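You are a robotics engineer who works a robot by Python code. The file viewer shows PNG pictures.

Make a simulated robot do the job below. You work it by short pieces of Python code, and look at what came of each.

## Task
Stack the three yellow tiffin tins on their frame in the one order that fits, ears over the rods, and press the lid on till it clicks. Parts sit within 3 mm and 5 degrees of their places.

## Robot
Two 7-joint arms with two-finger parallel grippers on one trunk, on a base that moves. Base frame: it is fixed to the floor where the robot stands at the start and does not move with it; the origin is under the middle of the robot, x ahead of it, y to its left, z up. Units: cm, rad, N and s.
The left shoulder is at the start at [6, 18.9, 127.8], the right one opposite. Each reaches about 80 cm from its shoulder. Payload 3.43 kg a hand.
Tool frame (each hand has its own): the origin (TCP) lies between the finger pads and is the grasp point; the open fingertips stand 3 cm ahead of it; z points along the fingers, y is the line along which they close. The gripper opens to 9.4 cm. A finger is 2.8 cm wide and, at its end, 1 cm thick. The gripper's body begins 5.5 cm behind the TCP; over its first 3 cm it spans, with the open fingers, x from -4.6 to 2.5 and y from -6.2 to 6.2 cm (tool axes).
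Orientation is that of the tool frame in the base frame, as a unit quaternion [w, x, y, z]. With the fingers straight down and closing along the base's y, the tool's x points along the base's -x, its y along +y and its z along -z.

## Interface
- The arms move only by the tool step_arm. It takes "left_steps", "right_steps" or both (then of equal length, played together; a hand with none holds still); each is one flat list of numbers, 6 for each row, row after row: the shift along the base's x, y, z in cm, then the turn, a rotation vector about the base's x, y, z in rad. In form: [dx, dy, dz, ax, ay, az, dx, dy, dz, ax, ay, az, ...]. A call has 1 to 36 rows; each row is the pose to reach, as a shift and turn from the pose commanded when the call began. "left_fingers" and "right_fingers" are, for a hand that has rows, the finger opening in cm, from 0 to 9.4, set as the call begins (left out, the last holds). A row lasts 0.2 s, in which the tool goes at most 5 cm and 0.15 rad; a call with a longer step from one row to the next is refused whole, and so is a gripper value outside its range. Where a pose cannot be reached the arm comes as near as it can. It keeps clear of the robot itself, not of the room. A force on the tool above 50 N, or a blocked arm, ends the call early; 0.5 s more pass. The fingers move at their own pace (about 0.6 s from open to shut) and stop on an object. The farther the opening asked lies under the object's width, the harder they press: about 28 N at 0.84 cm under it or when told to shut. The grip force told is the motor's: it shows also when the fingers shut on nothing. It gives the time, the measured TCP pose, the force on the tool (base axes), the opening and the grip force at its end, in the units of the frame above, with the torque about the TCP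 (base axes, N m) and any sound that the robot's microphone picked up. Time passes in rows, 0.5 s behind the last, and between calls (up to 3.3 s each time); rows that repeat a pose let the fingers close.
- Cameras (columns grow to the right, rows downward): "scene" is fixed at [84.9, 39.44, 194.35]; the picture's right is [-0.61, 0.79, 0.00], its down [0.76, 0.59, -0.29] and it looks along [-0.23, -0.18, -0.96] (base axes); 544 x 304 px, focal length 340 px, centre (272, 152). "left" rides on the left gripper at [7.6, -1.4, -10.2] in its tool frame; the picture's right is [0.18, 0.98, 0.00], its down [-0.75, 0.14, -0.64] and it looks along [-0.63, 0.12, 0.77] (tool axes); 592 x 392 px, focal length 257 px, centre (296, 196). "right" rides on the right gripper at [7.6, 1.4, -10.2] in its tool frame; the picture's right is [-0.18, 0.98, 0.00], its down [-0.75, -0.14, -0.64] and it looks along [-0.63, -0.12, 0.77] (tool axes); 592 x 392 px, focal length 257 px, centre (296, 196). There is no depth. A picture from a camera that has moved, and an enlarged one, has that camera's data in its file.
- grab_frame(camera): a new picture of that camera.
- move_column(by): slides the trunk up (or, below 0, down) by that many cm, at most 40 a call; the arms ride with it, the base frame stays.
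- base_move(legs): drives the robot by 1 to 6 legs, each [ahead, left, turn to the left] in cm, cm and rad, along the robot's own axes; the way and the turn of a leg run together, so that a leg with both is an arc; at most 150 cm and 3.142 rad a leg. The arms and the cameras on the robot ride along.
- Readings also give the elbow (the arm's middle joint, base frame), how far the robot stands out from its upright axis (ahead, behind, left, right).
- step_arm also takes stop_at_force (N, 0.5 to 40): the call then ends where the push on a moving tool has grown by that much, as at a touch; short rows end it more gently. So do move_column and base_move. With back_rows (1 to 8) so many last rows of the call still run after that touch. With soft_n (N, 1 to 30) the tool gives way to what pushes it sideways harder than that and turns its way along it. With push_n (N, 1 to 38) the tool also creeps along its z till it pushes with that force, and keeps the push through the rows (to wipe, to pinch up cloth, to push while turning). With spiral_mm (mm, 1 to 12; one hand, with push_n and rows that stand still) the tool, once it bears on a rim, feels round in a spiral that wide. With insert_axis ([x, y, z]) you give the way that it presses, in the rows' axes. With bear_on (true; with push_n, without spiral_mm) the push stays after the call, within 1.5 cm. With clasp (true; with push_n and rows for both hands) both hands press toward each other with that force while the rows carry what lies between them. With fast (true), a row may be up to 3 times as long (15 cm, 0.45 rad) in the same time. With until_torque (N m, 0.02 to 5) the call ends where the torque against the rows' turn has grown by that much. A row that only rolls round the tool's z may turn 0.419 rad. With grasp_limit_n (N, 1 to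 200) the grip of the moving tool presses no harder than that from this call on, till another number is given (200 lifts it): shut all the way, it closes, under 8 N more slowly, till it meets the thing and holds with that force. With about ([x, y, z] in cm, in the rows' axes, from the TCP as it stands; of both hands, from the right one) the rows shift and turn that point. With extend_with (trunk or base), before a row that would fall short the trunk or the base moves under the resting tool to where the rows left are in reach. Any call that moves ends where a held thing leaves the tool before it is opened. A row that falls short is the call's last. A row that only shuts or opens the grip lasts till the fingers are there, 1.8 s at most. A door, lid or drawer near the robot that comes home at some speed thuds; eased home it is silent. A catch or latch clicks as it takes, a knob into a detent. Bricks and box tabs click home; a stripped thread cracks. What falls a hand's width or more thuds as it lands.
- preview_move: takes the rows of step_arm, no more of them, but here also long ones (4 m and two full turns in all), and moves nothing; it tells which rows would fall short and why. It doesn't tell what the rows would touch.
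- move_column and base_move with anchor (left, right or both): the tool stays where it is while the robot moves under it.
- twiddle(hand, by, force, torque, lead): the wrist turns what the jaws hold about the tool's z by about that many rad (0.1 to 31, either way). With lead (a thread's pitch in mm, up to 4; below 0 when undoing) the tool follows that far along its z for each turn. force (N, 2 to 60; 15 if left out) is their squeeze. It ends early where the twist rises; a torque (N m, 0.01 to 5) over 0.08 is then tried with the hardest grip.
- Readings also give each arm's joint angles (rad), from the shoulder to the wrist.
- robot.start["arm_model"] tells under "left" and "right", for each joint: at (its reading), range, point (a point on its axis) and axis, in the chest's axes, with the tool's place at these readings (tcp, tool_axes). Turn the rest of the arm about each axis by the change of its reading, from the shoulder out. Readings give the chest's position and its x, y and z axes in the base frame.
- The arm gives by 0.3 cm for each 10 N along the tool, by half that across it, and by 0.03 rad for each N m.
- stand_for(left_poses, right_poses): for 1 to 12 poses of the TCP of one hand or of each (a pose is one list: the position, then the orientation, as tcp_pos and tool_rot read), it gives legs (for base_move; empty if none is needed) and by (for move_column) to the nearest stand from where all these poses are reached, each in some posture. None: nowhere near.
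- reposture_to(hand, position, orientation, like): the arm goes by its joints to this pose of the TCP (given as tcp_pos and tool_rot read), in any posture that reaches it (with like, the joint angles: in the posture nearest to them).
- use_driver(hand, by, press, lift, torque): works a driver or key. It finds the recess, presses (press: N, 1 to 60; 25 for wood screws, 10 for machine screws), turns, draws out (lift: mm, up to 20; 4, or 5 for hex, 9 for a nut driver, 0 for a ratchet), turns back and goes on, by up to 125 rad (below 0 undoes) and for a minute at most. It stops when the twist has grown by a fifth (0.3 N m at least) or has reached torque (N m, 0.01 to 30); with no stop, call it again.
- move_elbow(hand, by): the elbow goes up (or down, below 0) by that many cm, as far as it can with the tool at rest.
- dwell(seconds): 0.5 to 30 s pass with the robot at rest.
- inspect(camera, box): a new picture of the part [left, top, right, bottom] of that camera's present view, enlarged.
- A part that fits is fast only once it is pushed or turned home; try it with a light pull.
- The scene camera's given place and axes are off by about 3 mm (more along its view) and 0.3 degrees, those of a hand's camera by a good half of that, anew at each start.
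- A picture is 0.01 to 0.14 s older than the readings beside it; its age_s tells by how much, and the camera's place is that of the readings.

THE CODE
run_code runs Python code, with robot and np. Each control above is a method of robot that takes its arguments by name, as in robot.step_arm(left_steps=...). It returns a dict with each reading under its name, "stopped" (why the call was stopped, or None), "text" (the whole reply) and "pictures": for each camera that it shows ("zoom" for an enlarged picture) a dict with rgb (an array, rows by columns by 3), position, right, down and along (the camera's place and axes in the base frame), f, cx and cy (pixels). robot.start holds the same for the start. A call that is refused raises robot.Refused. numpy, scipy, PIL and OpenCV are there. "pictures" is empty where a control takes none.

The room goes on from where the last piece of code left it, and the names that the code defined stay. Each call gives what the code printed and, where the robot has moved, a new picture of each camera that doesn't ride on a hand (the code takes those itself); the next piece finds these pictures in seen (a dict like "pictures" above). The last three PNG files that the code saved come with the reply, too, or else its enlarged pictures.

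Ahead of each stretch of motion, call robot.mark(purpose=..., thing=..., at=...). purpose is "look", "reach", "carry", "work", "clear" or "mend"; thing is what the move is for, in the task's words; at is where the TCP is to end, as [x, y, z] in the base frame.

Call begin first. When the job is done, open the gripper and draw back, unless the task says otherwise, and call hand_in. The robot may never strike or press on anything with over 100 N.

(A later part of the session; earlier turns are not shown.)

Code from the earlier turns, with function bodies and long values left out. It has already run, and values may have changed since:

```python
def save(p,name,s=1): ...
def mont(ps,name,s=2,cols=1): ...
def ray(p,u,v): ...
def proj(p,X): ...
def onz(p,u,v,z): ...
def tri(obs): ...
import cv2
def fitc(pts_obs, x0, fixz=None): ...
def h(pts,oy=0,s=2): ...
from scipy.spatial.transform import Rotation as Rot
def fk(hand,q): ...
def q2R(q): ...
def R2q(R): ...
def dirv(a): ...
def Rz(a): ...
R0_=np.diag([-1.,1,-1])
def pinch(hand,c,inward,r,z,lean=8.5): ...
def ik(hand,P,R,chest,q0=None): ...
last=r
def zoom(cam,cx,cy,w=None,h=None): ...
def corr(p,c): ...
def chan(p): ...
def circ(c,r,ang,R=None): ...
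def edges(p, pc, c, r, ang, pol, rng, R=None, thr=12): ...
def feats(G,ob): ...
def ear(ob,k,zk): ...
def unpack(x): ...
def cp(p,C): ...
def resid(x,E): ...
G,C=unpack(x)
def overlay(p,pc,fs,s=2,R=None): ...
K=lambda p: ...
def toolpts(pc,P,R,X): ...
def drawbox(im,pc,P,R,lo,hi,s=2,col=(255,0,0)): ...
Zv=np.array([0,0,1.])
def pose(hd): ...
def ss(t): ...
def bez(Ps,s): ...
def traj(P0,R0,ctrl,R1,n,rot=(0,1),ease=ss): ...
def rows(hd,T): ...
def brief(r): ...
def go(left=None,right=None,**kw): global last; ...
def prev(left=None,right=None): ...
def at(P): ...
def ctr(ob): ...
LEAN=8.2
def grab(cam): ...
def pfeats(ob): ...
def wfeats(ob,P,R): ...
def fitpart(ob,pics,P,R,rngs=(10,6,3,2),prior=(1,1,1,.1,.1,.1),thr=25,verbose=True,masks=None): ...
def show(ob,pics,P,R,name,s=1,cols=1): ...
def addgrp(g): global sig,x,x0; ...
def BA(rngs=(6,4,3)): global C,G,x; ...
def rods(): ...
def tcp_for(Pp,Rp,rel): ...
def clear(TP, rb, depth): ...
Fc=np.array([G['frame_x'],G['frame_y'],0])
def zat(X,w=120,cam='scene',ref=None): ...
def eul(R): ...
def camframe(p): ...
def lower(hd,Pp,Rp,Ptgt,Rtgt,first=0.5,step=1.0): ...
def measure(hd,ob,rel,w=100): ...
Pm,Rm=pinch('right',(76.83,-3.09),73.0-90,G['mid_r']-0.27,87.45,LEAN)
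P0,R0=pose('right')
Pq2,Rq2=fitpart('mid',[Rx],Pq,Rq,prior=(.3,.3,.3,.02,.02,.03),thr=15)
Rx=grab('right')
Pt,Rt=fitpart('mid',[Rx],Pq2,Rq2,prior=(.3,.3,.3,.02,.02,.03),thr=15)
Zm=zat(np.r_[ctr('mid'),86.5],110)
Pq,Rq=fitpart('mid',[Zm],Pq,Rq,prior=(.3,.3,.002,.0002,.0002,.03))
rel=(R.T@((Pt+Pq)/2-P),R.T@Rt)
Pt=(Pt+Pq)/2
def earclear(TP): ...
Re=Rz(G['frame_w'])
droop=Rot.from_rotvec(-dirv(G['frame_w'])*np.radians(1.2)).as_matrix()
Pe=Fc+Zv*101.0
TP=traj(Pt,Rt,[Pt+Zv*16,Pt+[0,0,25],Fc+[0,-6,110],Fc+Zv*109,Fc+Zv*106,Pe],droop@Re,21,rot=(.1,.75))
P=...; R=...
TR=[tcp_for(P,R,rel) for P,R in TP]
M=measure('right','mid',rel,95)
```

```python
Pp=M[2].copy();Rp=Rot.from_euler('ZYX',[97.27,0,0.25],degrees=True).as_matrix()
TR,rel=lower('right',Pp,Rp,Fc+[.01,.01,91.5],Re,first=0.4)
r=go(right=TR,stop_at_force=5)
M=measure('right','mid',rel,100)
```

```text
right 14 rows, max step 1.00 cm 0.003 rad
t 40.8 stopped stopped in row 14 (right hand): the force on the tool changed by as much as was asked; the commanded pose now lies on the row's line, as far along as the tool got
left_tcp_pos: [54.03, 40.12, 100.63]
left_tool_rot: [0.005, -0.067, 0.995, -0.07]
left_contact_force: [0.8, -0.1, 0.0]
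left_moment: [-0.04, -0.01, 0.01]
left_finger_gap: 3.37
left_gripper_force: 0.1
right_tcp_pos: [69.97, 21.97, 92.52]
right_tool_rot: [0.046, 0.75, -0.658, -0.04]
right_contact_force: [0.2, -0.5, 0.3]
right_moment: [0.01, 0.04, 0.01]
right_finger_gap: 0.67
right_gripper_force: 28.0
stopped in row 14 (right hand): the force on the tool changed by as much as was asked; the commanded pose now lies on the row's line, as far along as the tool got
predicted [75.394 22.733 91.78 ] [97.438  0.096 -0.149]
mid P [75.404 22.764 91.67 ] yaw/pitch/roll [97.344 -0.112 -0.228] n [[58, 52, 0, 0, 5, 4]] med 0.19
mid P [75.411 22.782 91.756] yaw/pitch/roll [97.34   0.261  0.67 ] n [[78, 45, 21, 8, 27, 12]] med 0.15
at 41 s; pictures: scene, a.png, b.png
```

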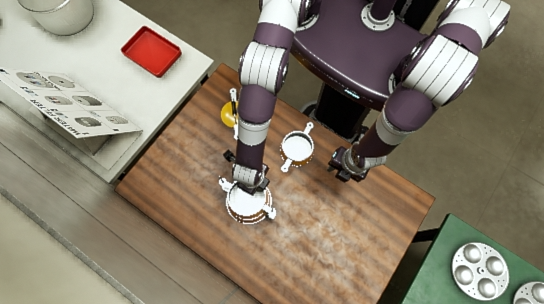

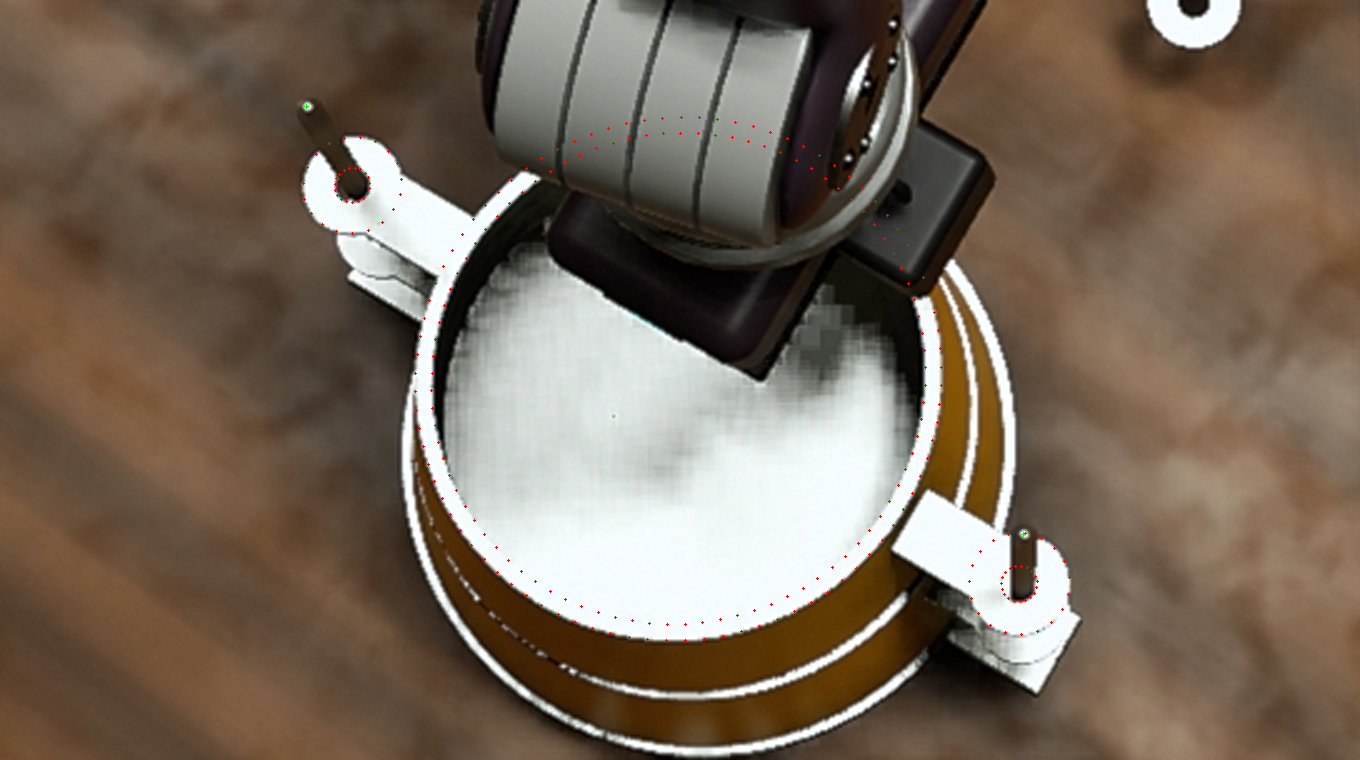

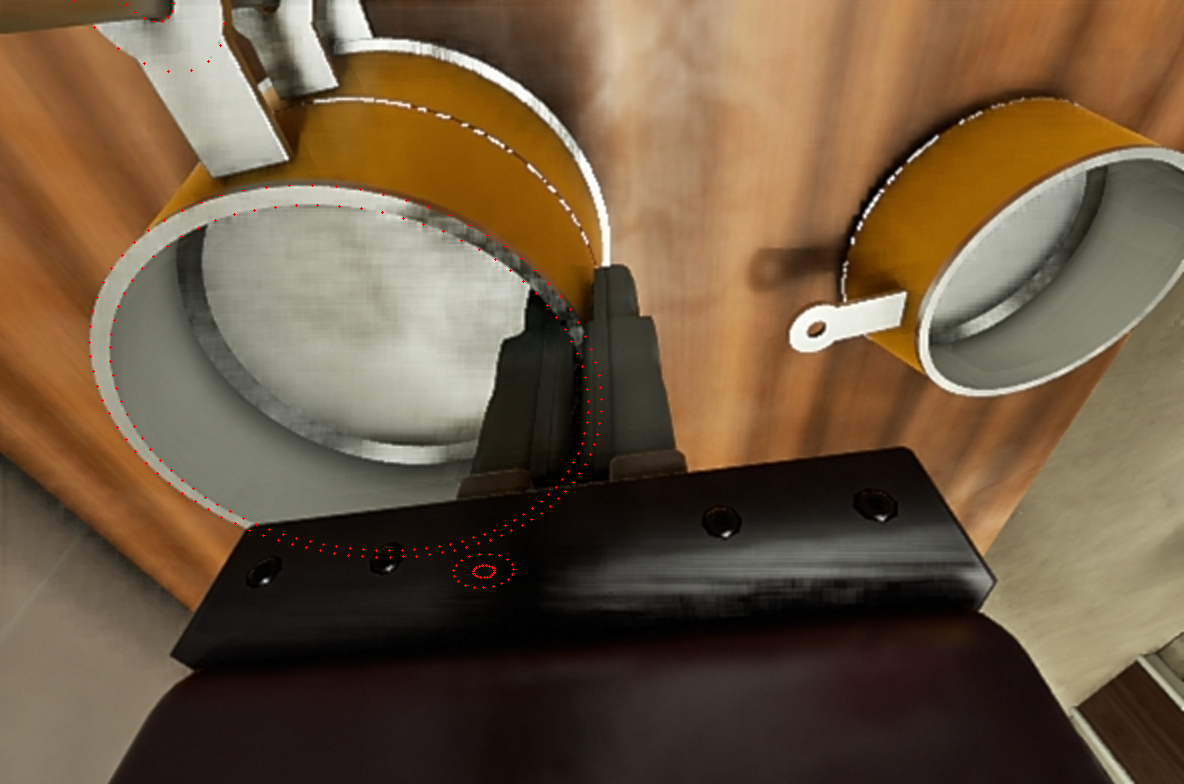

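```python
Rl=Rz(G['lid_w'])@R0_;Plw=np.r_[ctr('lid'),97.5]
P0,R0=pose('right')
TR=traj(P0,R0,[P0-R0[:,2]*9,P0-R0[:,2]*11+[-2,-1,0],Plw+[5,7,6],Plw],Rl,16,rot=(.3,1))
Ps_,Rs_=pinch('left',ctr('small'),G['small_w']+90,G['small_r']-0.3,87.45,LEAN)
P1,R1=pose('left');Pw=Ps_-Rs_[:,2]*7
TL=[(P1,R1)]*6+traj(P1,R1,[P1+[-1,-9,0],Pw-Rs_[:,2]*6,Pw],Rs_,10)
for (a,_),(b,_) in zip(TL,TR): print(a,b,round(np.linalg.norm(a-b),1))
t=prev(TL,TR)
if 'every row is in reach' in t:
    robot.mark(purpose='clear',thing='middle yellow tiffin tin',at=at(Plw))
    r=go(right=[pose('right')],right_fingers=3.4)
    r=go(TL,TR)
    Zx=zat(Fc+Zv*91,100);Pmid,Rmid=fitpart('mid',[Zx],Fc+Zv*91.73,Re,prior=(.3,.3,.3,.02,.02,.03))
    Lx=grab('left');Zm=zat(np.r_[ctr('small'),86.5],110)
    Pq,Rq=fitpart('small',[Zm],np.r_[ctr('small'),G['ze']],Rz(G['small_w']),prior=(.3,.3,.002,.0002,.0002,.03))
    Pq2,Rq2=fitpart('small',[Lx],np.r_[ctr('small'),G['ze']],Rz(G['small_w']),prior=(.3,.3,.3,.02,.02,.03),thr=15)
    show('mid',[Zx],Pmid,Rmid,'a.png');show('small',[Zm,Lx],Pq2,Rq2,'b.png')
```

```text
[ 54.03  40.12 100.63] [70.017 21.976 92.916] 25.4
[ 54.03  40.12 100.63] [70.123 21.979 93.98 ] 25.1
[ 54.03  40.12 100.63] [70.21  21.93  95.478] 24.9
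[ 54.03  40.12 100.63] [70.16  21.726 97.157] 24.7
[ 54.03  40.12 100.63] [69.84  21.214 98.789] 24.7
[ 54.03  40.12 100.63] [ 69.131  20.225 100.197] 25.0
[ 53.946  39.363 100.629] [ 67.955  18.63  101.259] 25.0
[ 53.714  37.308 100.614] [ 66.316  16.396 101.904] 24.4
[ 53.374  34.318 100.533] [ 64.304  13.621 102.108] 23.5
[ 52.977  30.848 100.282] [ 62.088  10.529 101.885] 22.3
[52.588 27.422 99.731] [ 59.881   7.419 101.29 ] 21.3
[52.274 24.532 98.79 ] [ 57.893   4.601 100.42 ] 20.8
[52.073 22.499 97.493] [56.281  2.314 99.417] 20.7
[51.987 21.372 96.055] [55.128  0.681 98.465] 21.1
[51.977 20.93  94.864] [54.445 -0.281 97.765] 21.5
[51.984 20.839 94.378] [54.217 -0.601 97.5  ] 21.8
left 16 rows, max step 3.50 cm 0.000 rad
right 16 rows, max step 3.86 cm 0.107 rad
every row is in reach
right 1 rows, max step 0.00 cm 0.000 rad
t 41.4 stopped None
left_tcp_pos: [54.02, 40.12, 100.63]
left_tool_rot: [0.005, -0.067, 0.995, -0.07]
left_contact_force: [0.5, 0.6, -0.7]
left_mean force: [0.48, -0.14, 0.0]
left_moment: [-0.01, 0.0, -0.03]
left_finger_gap: 3.37
left_gripper_force: 0.1
right_tcp_pos: [70.0, 21.96, 92.53]
right_tool_rot: [0.046, 0.75, -0.658, -0.04]
right_contact_force: [0.2, 0.6, 0.5]
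right_mean force: [-0.37, 0.37, 0.16]
right_moment: [-0.01, -0.04, 0.0]
right_finger_gap: 3.36
right_gripper_force: 0.1
left 16 rows, max step 3.50 cm 0.000 rad
right 16 rows, max step 3.86 cm 0.107 rad
t 45.9 stopped None
left_tcp_pos: [51.94, 20.89, 94.42]
left_tool_rot: [0.005, -0.067, 0.995, -0.069]
left_contact_force: [0.2, -0.1, -0.1]
left_moment: [0.01, -0.01, 0.01]
left_finger_gap: 3.37
left_gripper_force: 0.1
right_tcp_pos: [54.22, -0.45, 97.46]
right_tool_rot: [-0.001, -0.383, 0.924, 0.001]
right_contact_force: [0.7, 0.8, -0.3]
right_moment: [0.02, 0.01, 0.01]
right_finger_gap: 3.36
right_gripper_force: 0.0
mid P [75.419 22.781 91.723] yaw/pitch/roll [97.319  0.281  0.457] n [[112, 63, 20, 8, 27, 12]] med 0.17
small P [51.477 24.645 86.562] yaw/pitch/roll [7.771 0.    0.   ] n [[82, 43, 30, 15, 14, 0]] med 0.17
small P [51.535 24.632 86.413] yaw/pitch/roll [ 7.676 -0.472  0.246] n [[104, 68, 12, 0, 0, 0]] med 0.24
at 46 s; pictures: scene, a.png, b.png
```

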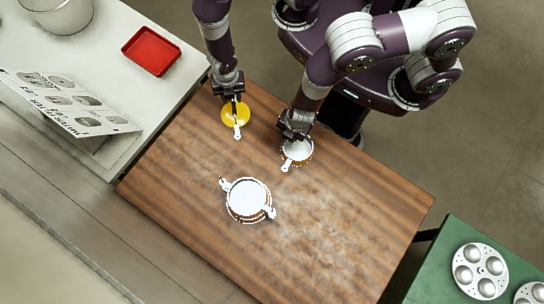

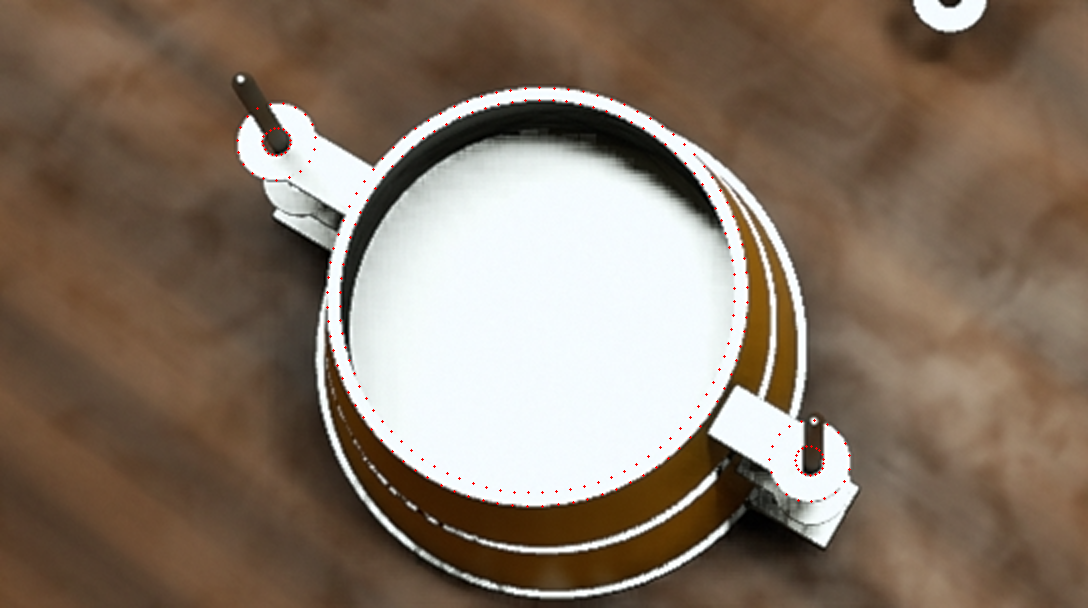

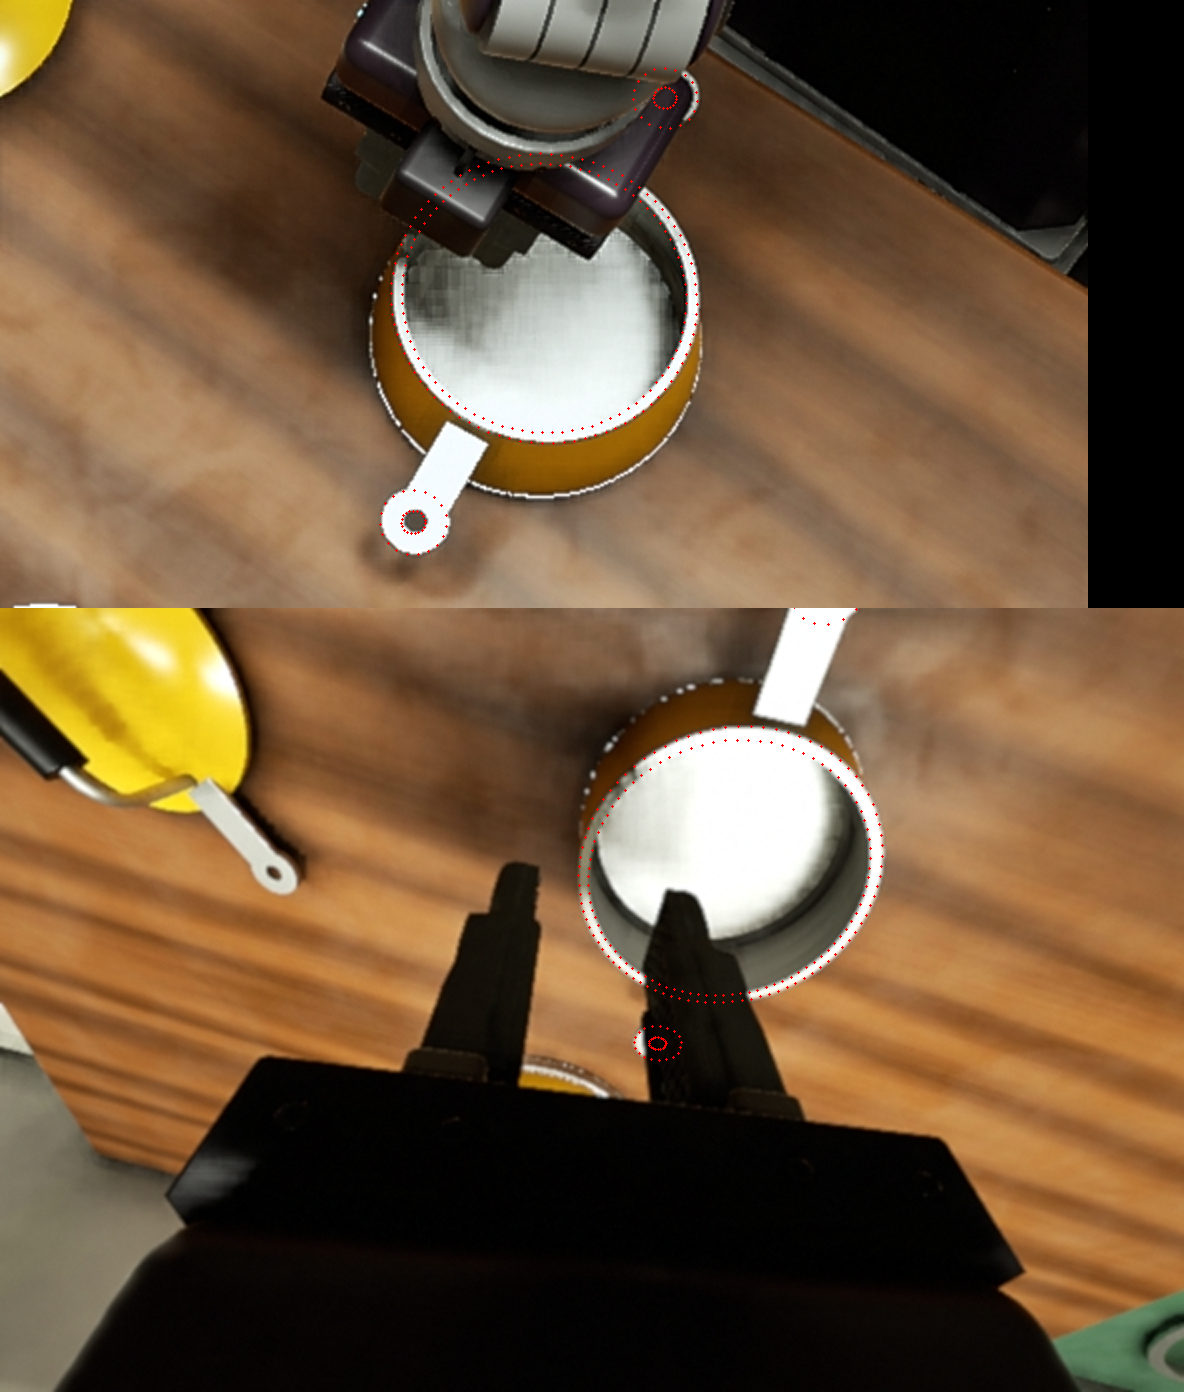

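```python
Ps_,Rs_=pinch('left',(51.49,24.64),7.77+90,G['small_r']-0.3,87.4,LEAN)
P0,R0=pose('left');TL=traj(P0,R0,[Ps_-Rs_[:,2]*4,Ps_],Rs_,5)
robot.mark(purpose='reach',thing='smallest yellow tiffin tin',at=at(Ps_))
r=go(TL)
Lx=grab('left')
Pq2,Rq2=fitpart('small',[Lx],Pq,Rq,prior=(.3,.3,.3,.02,.02,.03),thr=15)
P,R=pose('left');c=R.T@(Pq2-P);w=Rs_.T@(Pq-Ps_);print('centre in tool',c,'wanted',w)
Zm=zat(np.r_[ctr('small'),86.5],110)
Pq3,Rq3=fitpart('small',[Zm],Pq,Rq,prior=(.3,.3,.002,.0002,.0002,.03))
show('small',[Zm,Lx],Pq2,Rq2,'b.png')
if np.abs(c-w).max()<0.3 and np.linalg.norm(Pq3-Pq)<0.1 and r['left_gripper_force']<1:
    r=go([pose('left')],left_fingers=0)
    Lx=grab('left');Zm=zat(np.r_[ctr('small'),86.5],110)
    Pq2,Rq2=fitpart('small',[Lx],Pq2,Rq2,prior=(.3,.3,.3,.02,.02,.03),thr=15)
    Pt,Rt=fitpart('small',[Zm],Pq,Rq,prior=(.3,.3,.002,.0002,.0002,.03))
    P,R=pose('left');rel=(R.T@(Pt-P),R.T@Rt);print(rel[0])
    show('small',[Zm,Lx],Pq2,Rq2,'b.png')
    Re=Rz(G['frame_w']-180);Pe=Fc+Zv*101.1
    TP=traj(Pt,Rt,[Pt+Zv*12,Pt+[3,1,20],Fc+[-8,0,107],Fc+Zv*107.5,Fc+Zv*105,Pe],droop@Re,20,rot=(.1,.85))
    print(clear(TP,5.85,4.5),earclear(TP))
    for P,R in TP: print(P,eul(R))
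    TL=[tcp_for(P,R,rel) for P,R in TP]
    t=prev(TL)
```

```text
left 5 rows, max step 2.10 cm 0.001 rad
t 47.8 stopped None
left_tcp_pos: [52.15, 19.84, 87.58]
left_tool_rot: [0.007, -0.067, 0.995, -0.071]
left_contact_force: [-0.6, -0.2, -0.1]
left_moment: [-0.04, 0.02, 0.01]
left_finger_gap: 3.37
left_gripper_force: 0.1
right_tcp_pos: [54.23, -0.47, 97.46]
right_tool_rot: [-0.001, -0.383, 0.924, 0.001]
right_contact_force: [-0.3, 0.4, 0.8]
right_moment: [0.02, -0.03, 0.0]
right_finger_gap: 3.36
right_gripper_force: 0.1
small P [51.49  24.558 86.527] yaw/pitch/roll [ 7.69  -0.064  0.117] n [[78, 52, 0, 0, 2, 0]] med 0.1
centre in tool [0.025 4.865 0.364] wanted [0.012 4.916 0.138]
small P [51.476 24.643 86.562] yaw/pitch/roll [ 7.795  0.    -0.   ] n [[76, 41, 30, 15, 17, 9]] med 0.15
left 1 rows, max step 0.00 cm 0.000 rad
t 48.4 stopped None
left_tcp_pos: [52.19, 19.83, 87.61]
left_tool_rot: [0.005, -0.066, 0.995, -0.071]
left_contact_force: [-0.1, -0.7, 0.5]
left_mean force: [-0.12, 0.25, 0.19]
left_moment: [-0.04, -0.01, 0.06]
left_finger_gap: 0.68
left_gripper_force: 28.5
right_tcp_pos: [54.22, -0.48, 97.46]
right_tool_rot: [-0.001, -0.383, 0.924, 0.001]
right_contact_force: [1.0, 1.0, 0.2]
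right_mean force: [-0.17, -0.15, -0.09]
right_moment: [0.0, 0.0, 0.02]
right_finger_gap: 3.36
right_gripper_force: 0.1
small P [51.582 24.602 86.362] yaw/pitch/roll [6.94  0.023 0.377] n [[64, 44, 0, 0, 3, 0]] med 0.11
small P [51.533 24.63  86.562] yaw/pitch/roll [ 6.927  0.    -0.   ] n [[76, 39, 30, 15, 19, 11]] med 0.13
[0.018 4.945 0.349]
2.7998734042180367 2.6131138088196053
[51.535 24.631 87.081] [ 6.927  0.    -0.   ]
[51.571 24.64  88.529] [ 6.927  0.    -0.   ]
[51.725 24.666 90.701] [ 3.852 -0.031  0.033]
[52.138 24.703 93.339] [-0.466 -0.072  0.083]
[52.978 24.721 96.164] [-5.836 -0.117  0.148]
[54.397 24.68  98.904] [-12.066  -0.162   0.229]
[ 56.464  24.548 101.335] [-18.965  -0.201   0.324]
[ 59.125  24.318 103.302] [-26.342  -0.23    0.43 ]
[ 62.191  24.016 104.733] [-34.006  -0.245   0.542]
[ 65.377  23.688 105.624] [-41.766  -0.245   0.658]
[ 68.371  23.387 106.019] [-49.43  -0.23   0.77]
[ 70.908  23.149 105.986] [-56.808  -0.201   0.876]
[ 72.831  22.988 105.606] [-63.707  -0.162   0.971]
[ 74.117  22.898 104.965] [-69.937  -0.118   1.052]
[ 74.856  22.856 104.155] [-75.307  -0.072   1.117]
[ 75.207  22.842 103.278] [-79.624  -0.031   1.167]
[ 75.334  22.838 102.438] [-82.699   0.      1.2  ]
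[ 75.364  22.838 101.738] [-82.699   0.      1.2  ]
[ 75.367  22.838 101.269] [-82.699   0.      1.2  ]
[ 75.367  22.838 101.1  ] [-82.699   0.      1.2  ]
left 20 rows, max step 2.88 cm 0.135 rad
every row is in reach
at 48 s; pictures: scene, b.png
```

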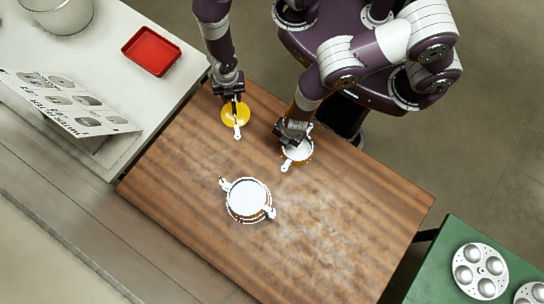

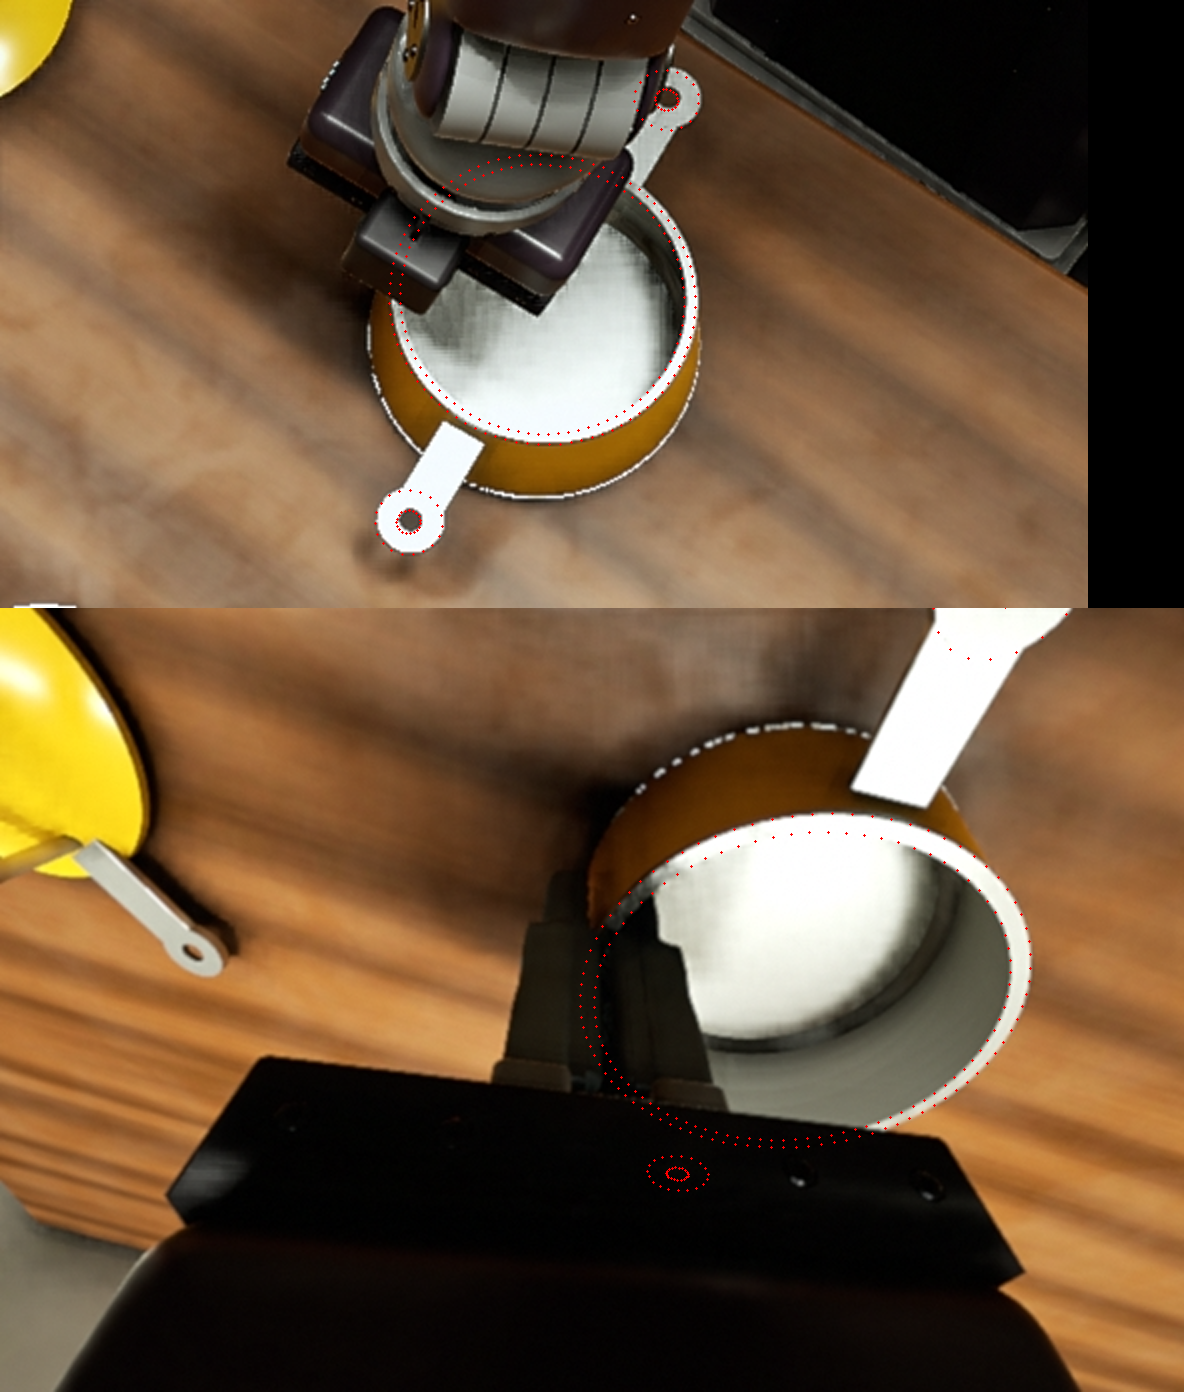

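```python
robot.mark(purpose='carry',thing='smallest yellow tiffin tin',at=at(tcp_for(Fc+Zv*96.55,Re,rel)[0]))
r=go(TL)
M=measure('left','small',rel,95)
print('target',Fc,G['frame_w']-180)
```

```text
left 20 rows, max step 2.88 cm 0.135 rad
t 52.9 stopped None
left_tcp_pos: [70.46, 22.15, 101.95]
left_tool_rot: [-0.042, 0.653, 0.755, -0.048]
left_contact_force: [0.3, 0.3, -1.3]
left_moment: [-0.04, 0.06, -0.01]
left_finger_gap: 0.68
left_gripper_force: 26.9
right_tcp_pos: [54.23, -0.46, 97.43]
right_tool_rot: [-0.001, -0.383, 0.924, 0.001]
right_contact_force: [-0.3, 0.9, 0.2]
right_moment: [0.01, -0.03, -0.03]
right_finger_gap: 3.36
right_gripper_force: 0.0
predicted [ 75.267  22.869 100.974] [-82.381   0.085   0.853]
small P [ 75.282  22.7   100.79 ] yaw/pitch/roll [-82.717   0.094  -0.162] n [[64, 47, 0, 0, 3, 0]] med 0.08
small P [ 75.294  22.883 100.88 ] yaw/pitch/roll [-82.665  -0.047  -0.645] n [[82, 61, 30, 14, 23, 15]] med 0.11
target [75.367 22.838  0.   ] -82.69943884937044
at 53 s; pictures: scene, a.png, b.png
```

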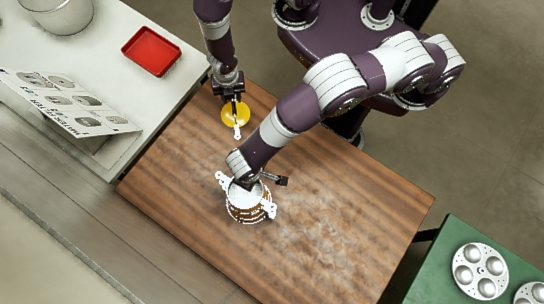

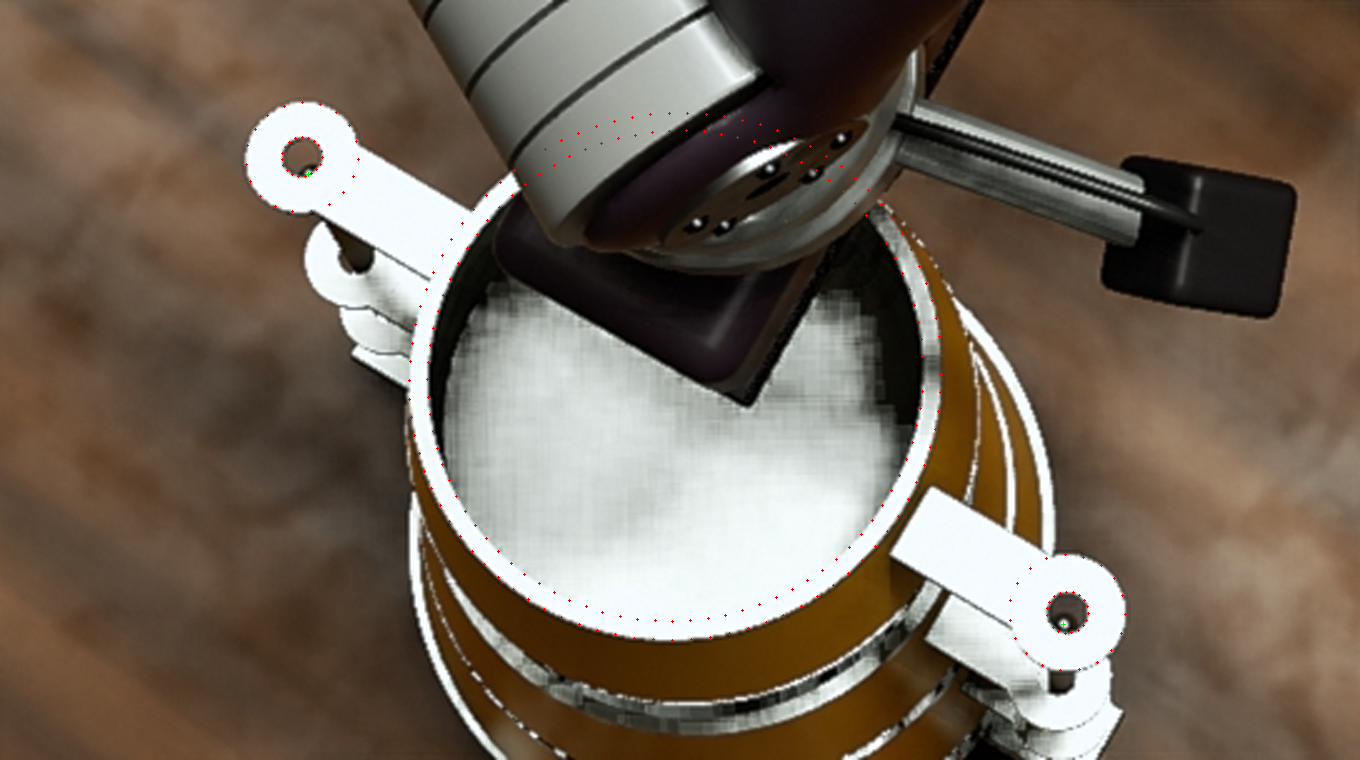

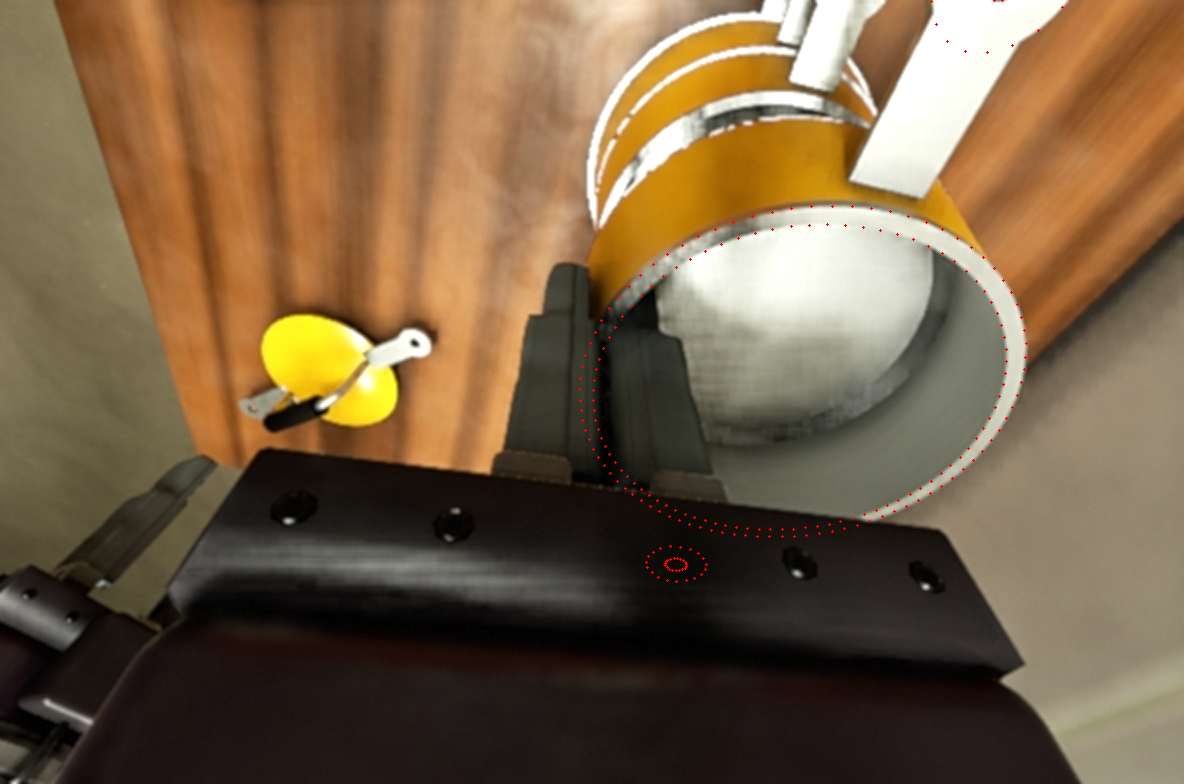

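```python
Pp=M[2].copy();Rp=Rot.from_euler('ZYX',[-82.68,0,-0.2],degrees=True).as_matrix()
TL,rel=lower('left',Pp,Rp,np.array([75.39,22.81,96.3]),Re,first=0.4,step=0.7)
r=go(TL,stop_at_force=5)
M=measure('left','small',rel,100)
```

```text
left 11 rows, max step 0.70 cm 0.002 rad
t 56.2 stopped stopped in row 11 (left hand): the force on the tool changed by as much as was asked; the commanded pose now lies on the row's line, as far along as the tool got
left_tcp_pos: [70.62, 22.0, 97.58]
left_tool_rot: [-0.038, 0.653, 0.755, -0.045]
left_contact_force: [0.4, 0.4, -0.3]
left_moment: [0.03, 0.05, -0.01]
left_finger_gap: 0.68
left_gripper_force: 27.4
right_tcp_pos: [54.22, -0.46, 97.43]
right_tool_rot: [-0.001, -0.383, 0.924, 0.001]
right_contact_force: [-1.0, 0.2, 0.4]
right_moment: [0.01, -0.02, 0.01]
right_finger_gap: 3.36
right_gripper_force: 0.1
stopped in row 11 (left hand): the force on the tool changed by as much as was asked; the commanded pose now lies on the row's line, as far along as the tool got
predicted [75.464 22.733 96.558] [-82.673  -0.112   0.361]
small P [75.384 22.532 96.533] yaw/pitch/roll [-82.603  -0.123   0.473] n [[64, 47, 0, 0, 3, 0]] med 0.1
small P [75.395 22.783 96.534] yaw/pitch/roll [-82.646  -0.159  -0.588] n [[84, 59, 30, 10, 25, 9]] med 0.14
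at 56 s; pictures: scene, a.png, b.png
```

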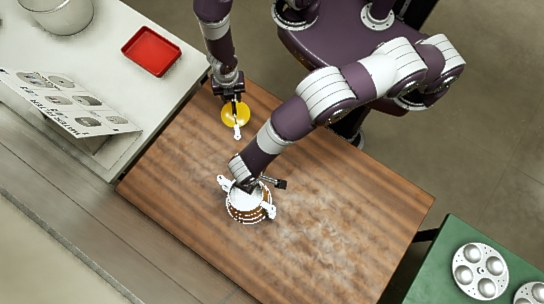

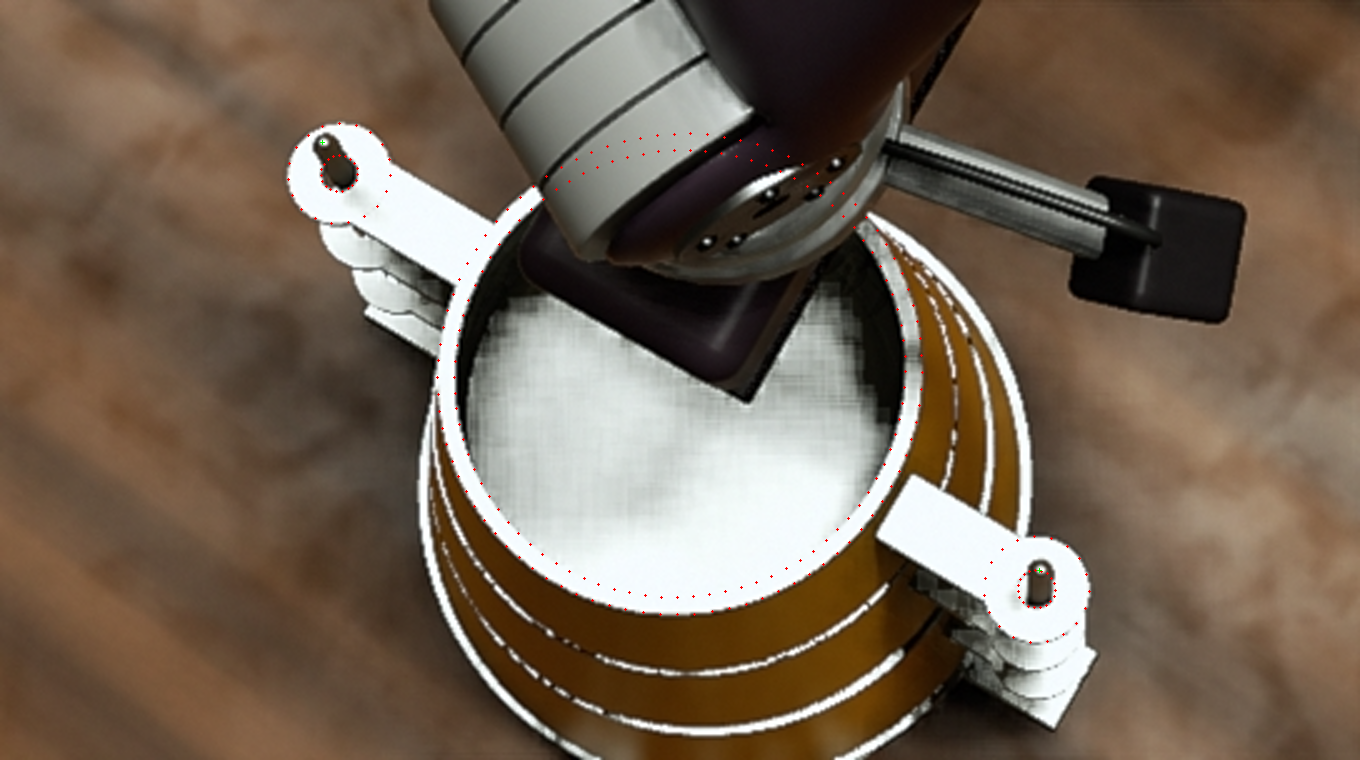

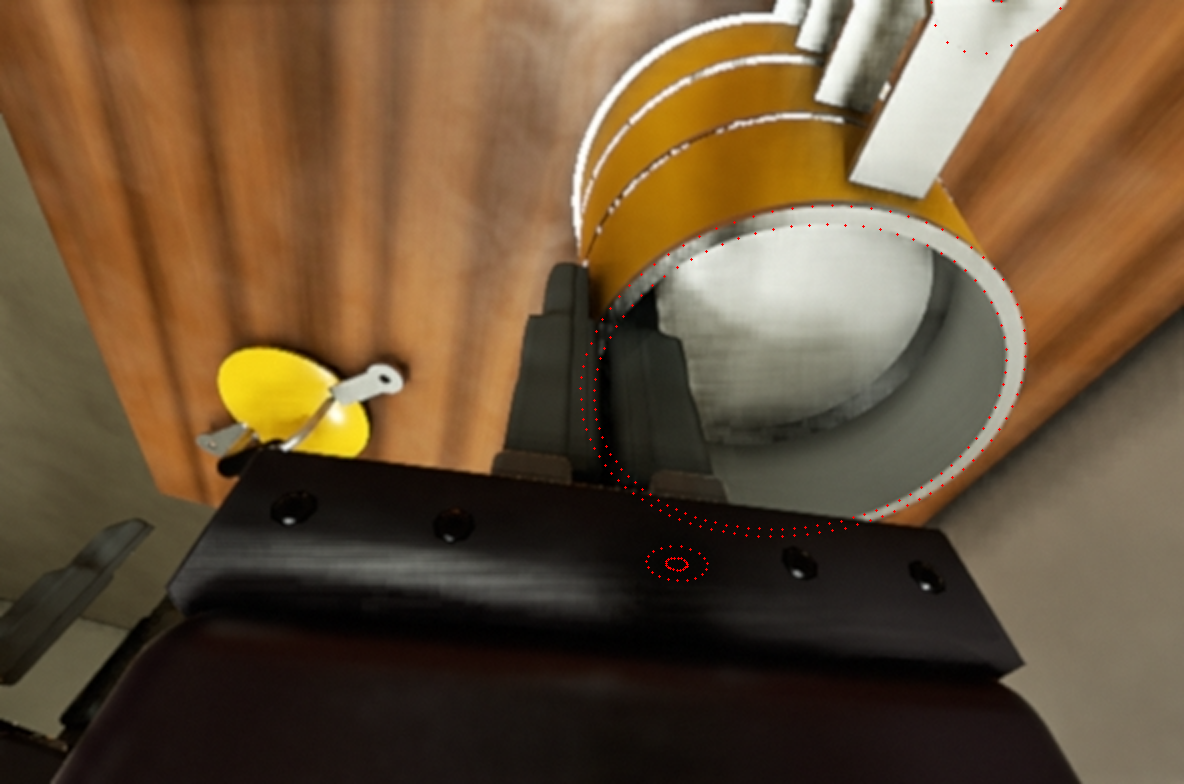

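```python
# pixels of the left camera that the hand itself hides (fingers at 3.4 cm)
mask=np.zeros((392,592),np.uint8)
cv2.fillPoly(mask,[(np.array([(262,445),(400,455),(455,300),(495,250),(545,255),(545,470),(640,480),(640,340),(665,275),(705,278),(745,345),(810,510),(945,525),(1030,665),(1184,784),(0,784),(160,590)])/2).astype(np.int32)],1)
dist=cv2.distanceTransform(np.pad(1-mask,1),cv2.DIST_L2,3)[1:-1,1:-1]
Lx=grab('left');P,R=pose('left');o,B=camframe(Lx);camrel=(R.T@(o-P),R.T@B)
def vis(P,R,X):
    o=P+R@camrel[0];B=R@camrel[1];d=(np.array(X)-o)@B
    u=296+257.1*d[:,0]/d[:,2];v=196+257.1*d[:,1]/d[:,2]
    if (d[:,2]<=0).any() or u.min()<0 or u.max()>591 or v.min()<0 or v.max()>391: return -1,None
    return dist[v.astype(int),u.astype(int)].min(),np.c_[u,v]
X=[t+Zv*dz for t in rods() for dz in (-2,2.5)]+[Fc+dirv(a)*5.3+Zv*97 for a in (97,142,187,232)]
best=[]
for px in (54,57,60,63):
  for py in (40,43,46):
    for pz in (101,104,107,110):
      for yaw in range(-100,21,10):
        for tilt in (0,10,20,30):
          Rr=Rz(yaw)@Rot.from_euler('y',-tilt,degrees=True).as_matrix()@R0_
          m,uv=vis(np.array([px,py,pz]),Rr,X)
          if m>12: best.append((Rot.from_matrix(Rr@R.T).magnitude()*10+np.linalg.norm(np.array([px,py,pz])-P)*.3,px,py,pz,yaw,tilt,m))
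best.sort()
for b in best[:14]:
    Rr=Rz(b[4])@Rot.from_euler('y',-b[5],degrees=True).as_matrix()@R0_
    q,e,m=ik('left',np.array(b[1:4]),Rr,np.array(last['chest position']),np.array(last['left_joint angles']))
    print(np.round(b,1),round(e,2),round(m,2))
print([np.round(b,1) for b in best if b[5]==0][:5])
Rx=grab('right');Zl=zat(np.r_[ctr('lid'),84],110)
Pl,Rl_=fitpart('lid',[Zl],np.r_[ctr('lid'),G['zle']],Rz(G['lid_w']),prior=(.3,.3,.002,.0002,.0002,.03))
show('lid',[Zl,Rx],Pl,Rl_,'a.png')
```

```text
[  12.4   57.    40.   110.  -100.    20.    17.1] 0.0 0.39
[  12.9   60.    40.   107.  -100.    30.    12.7] 0.0 0.25
[  13.    54.    40.   110.  -100.    20.    18.1] 0.0 0.4
[ 13.3  54.   40.  107.  -90.   30.   13.7] 0.0 0.22
[  13.3   60.    40.   110.  -100.    30.    21.5] 0.0 0.21
[  13.4   57.    40.   107.  -100.    30.    24.8] 0.0 0.26
[ 13.7  54.   40.  110.  -90.   30.   19.5] 0.0 0.29
[  13.8   57.    40.   110.  -100.    30.    41. ] 0.0 0.24
[  13.9   54.    40.   107.  -100.    30.    24.8] 0.0 0.2
[  14.1   57.    43.   107.  -100.    30.    20.1] 0.0 0.24
[  14.3   54.    40.   110.  -100.    30.    43.9] 0.0 0.26
[  14.4   57.    43.   110.  -100.    30.    29.6] 0.0 0.21
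[  14.6   54.    43.   107.  -100.    30.    20.1] 0.0 0.18
[  14.8   57.    46.   107.  -100.    30.    13.1] 0.0 0.22
[]
lid P [54.23  -0.584 83.563] yaw/pitch/roll [45.057  0.    -0.   ] n [[30, 15, 0, 0]] med 0.14
at 56 s; pictures: a.png
```

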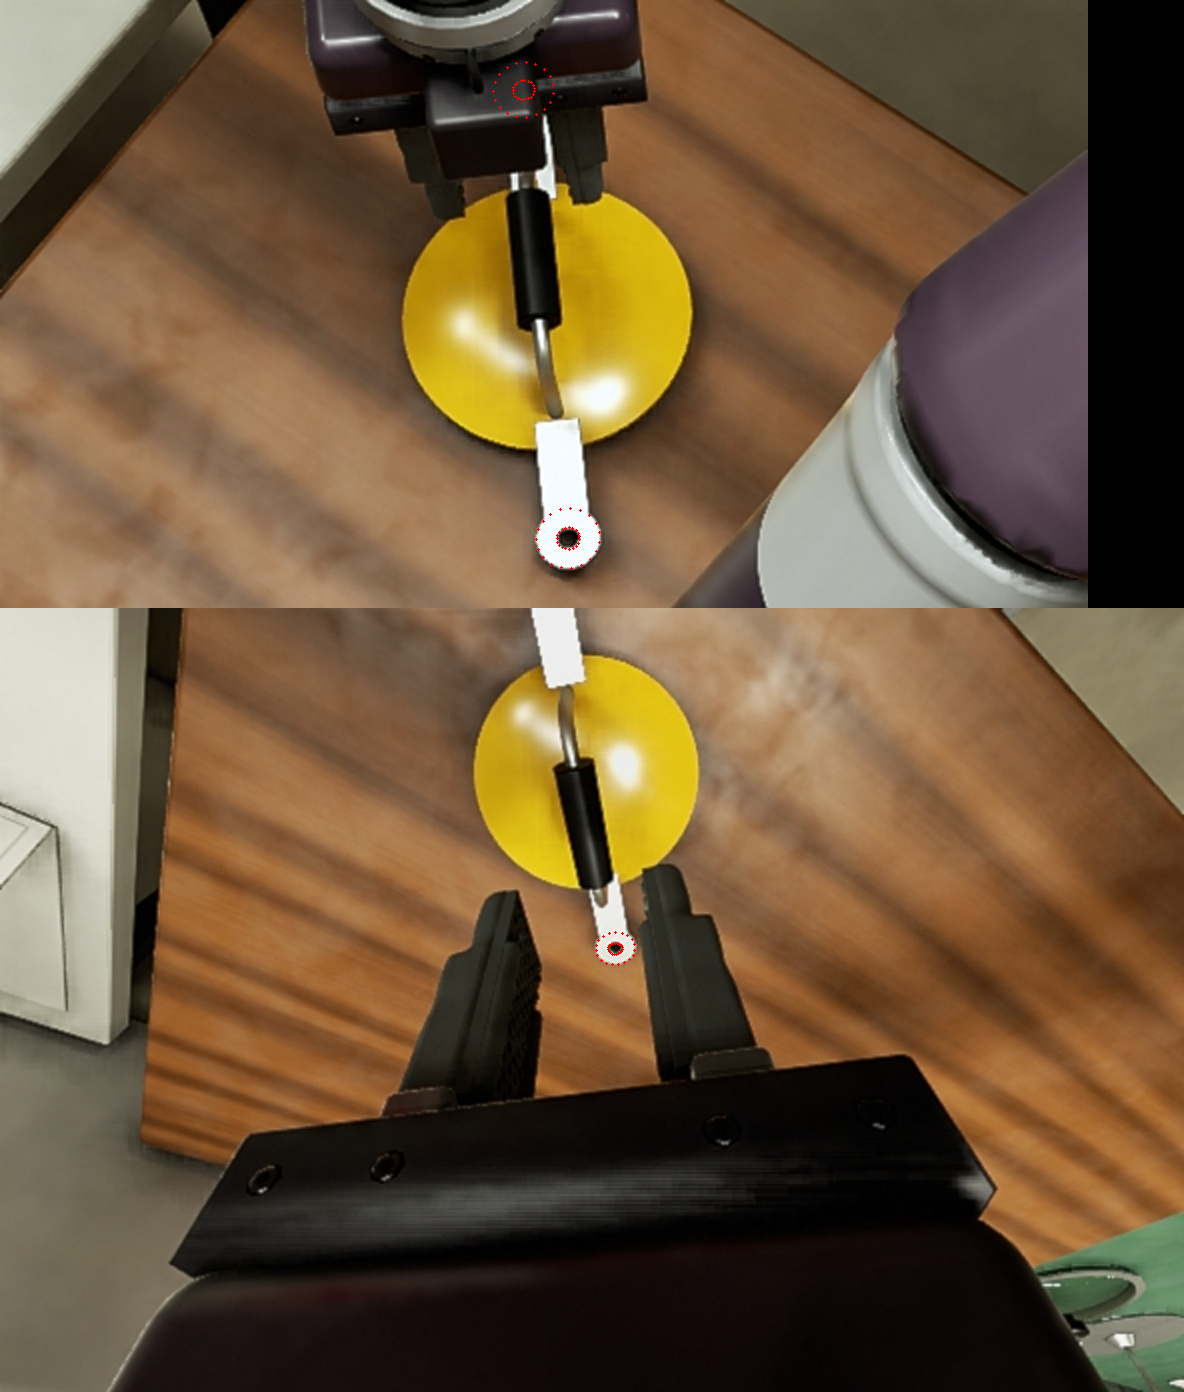

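```python
P,R=pose('left');best=[]
for px in (55,58):
  for py in (41,44):
    for pz in (103,106,109):
      for yaw in range(-110,-49,10):
        for tilt in (10,20,30):
         for roll in (-20,-10,0,10,20):
          Rr=Rz(yaw)@Rot.from_euler('y',-tilt,degrees=True).as_matrix()@Rot.from_euler('x',roll,degrees=True).as_matrix()@R0_
          m,uv=vis(np.array([px,py,pz]),Rr,X)
          if m>22: best.append((Rot.from_matrix(Rr@R.T).magnitude()*10+np.linalg.norm(np.array([px,py,pz])-P)*.3,px,py,pz,yaw,tilt,roll,m))
best.sort()
def RR(b): return Rz(b[4])@Rot.from_euler('y',-b[5],degrees=True).as_matrix()@Rot.from_euler('x',b[6],degrees=True).as_matrix()@R0_
for b in best[:12]:
    q,e,m=ik('left',np.array(b[1:4]),RR(b),np.array(last['chest position']),np.array(last['left_joint angles']))
    print(np.round(b,1),round(e,2),round(m,2),'wrist',np.array(b[1:4])-RR(b)[:,2]*20.5,'cam',np.array(b[1:4])+RR(b)@camrel[0])
```

```text
[  13.6   58.    41.   106.  -110.    20.    10.    22.8] 0.0 0.11 wrist [ 57.017  48.706 124.971] cam [ 58.461  51.897 112.58 ]
[  13.7   58.    41.   109.  -100.    30.     0.    28.6] 0.0 0.24 wrist [ 59.78   51.094 126.754] cam [ 58.484  52.688 114.042]
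[  13.9   55.    41.   109.  -110.    10.    10.    23.7] 0.0 0.21 wrist [ 52.854  45.512 128.882] cam [ 55.016  50.675 117.285]
[  13.9   58.    41.   109.  -110.    20.    10.    23.7] 0.0 0.15 wrist [ 57.017  48.706 127.971] cam [ 58.461  51.897 115.58 ]
[  14.1   55.    41.   106.  -110.    20.    10.    26.7] 0.0 0.02 wrist [ 54.017  48.706 124.971] cam [ 55.461  51.897 112.58 ]
[  14.1   55.    41.   109.  -110.    20.     0.    26.6] 0.0 0.37 wrist [ 57.398  47.589 128.264] cam [ 57.146  51.438 115.978]
[  14.2   55.    41.   109.  -100.    30.     0.    35.3] 0.0 0.25 wrist [ 56.78   51.094 126.754] cam [ 55.484  52.688 114.042]
[  14.2   58.    41.   103.  -110.    30.    10.    24.8] 0.0 0.01 wrist [ 58.107  51.703 120.484] cam [ 58.797  52.822 107.674]
[  14.3   58.    41.   106.  -110.    30.     0.    22.9] 0.0 0.22 wrist [ 61.506  50.632 123.754] cam [ 60.506  52.426 111.042]
[  14.4   55.    41.   109.  -110.    20.    10.    43.9] 0.0 0.07 wrist [ 54.017  48.706 127.971] cam [ 55.461  51.897 115.58 ]
[  14.5   58.    41.   106.  -110.    30.    10.    34.5] 0.0 0.03 wrist [ 58.107  51.703 123.484] cam [ 58.797  52.822 110.674]
[  14.5   55.    41.   109.  -100.    30.    10.    25.3] 0.0 0.02 wrist [ 53.247  51.559 126.484] cam [ 53.732  52.781 113.674]
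at 56 s; pictures: none, as the robot has not moved
```

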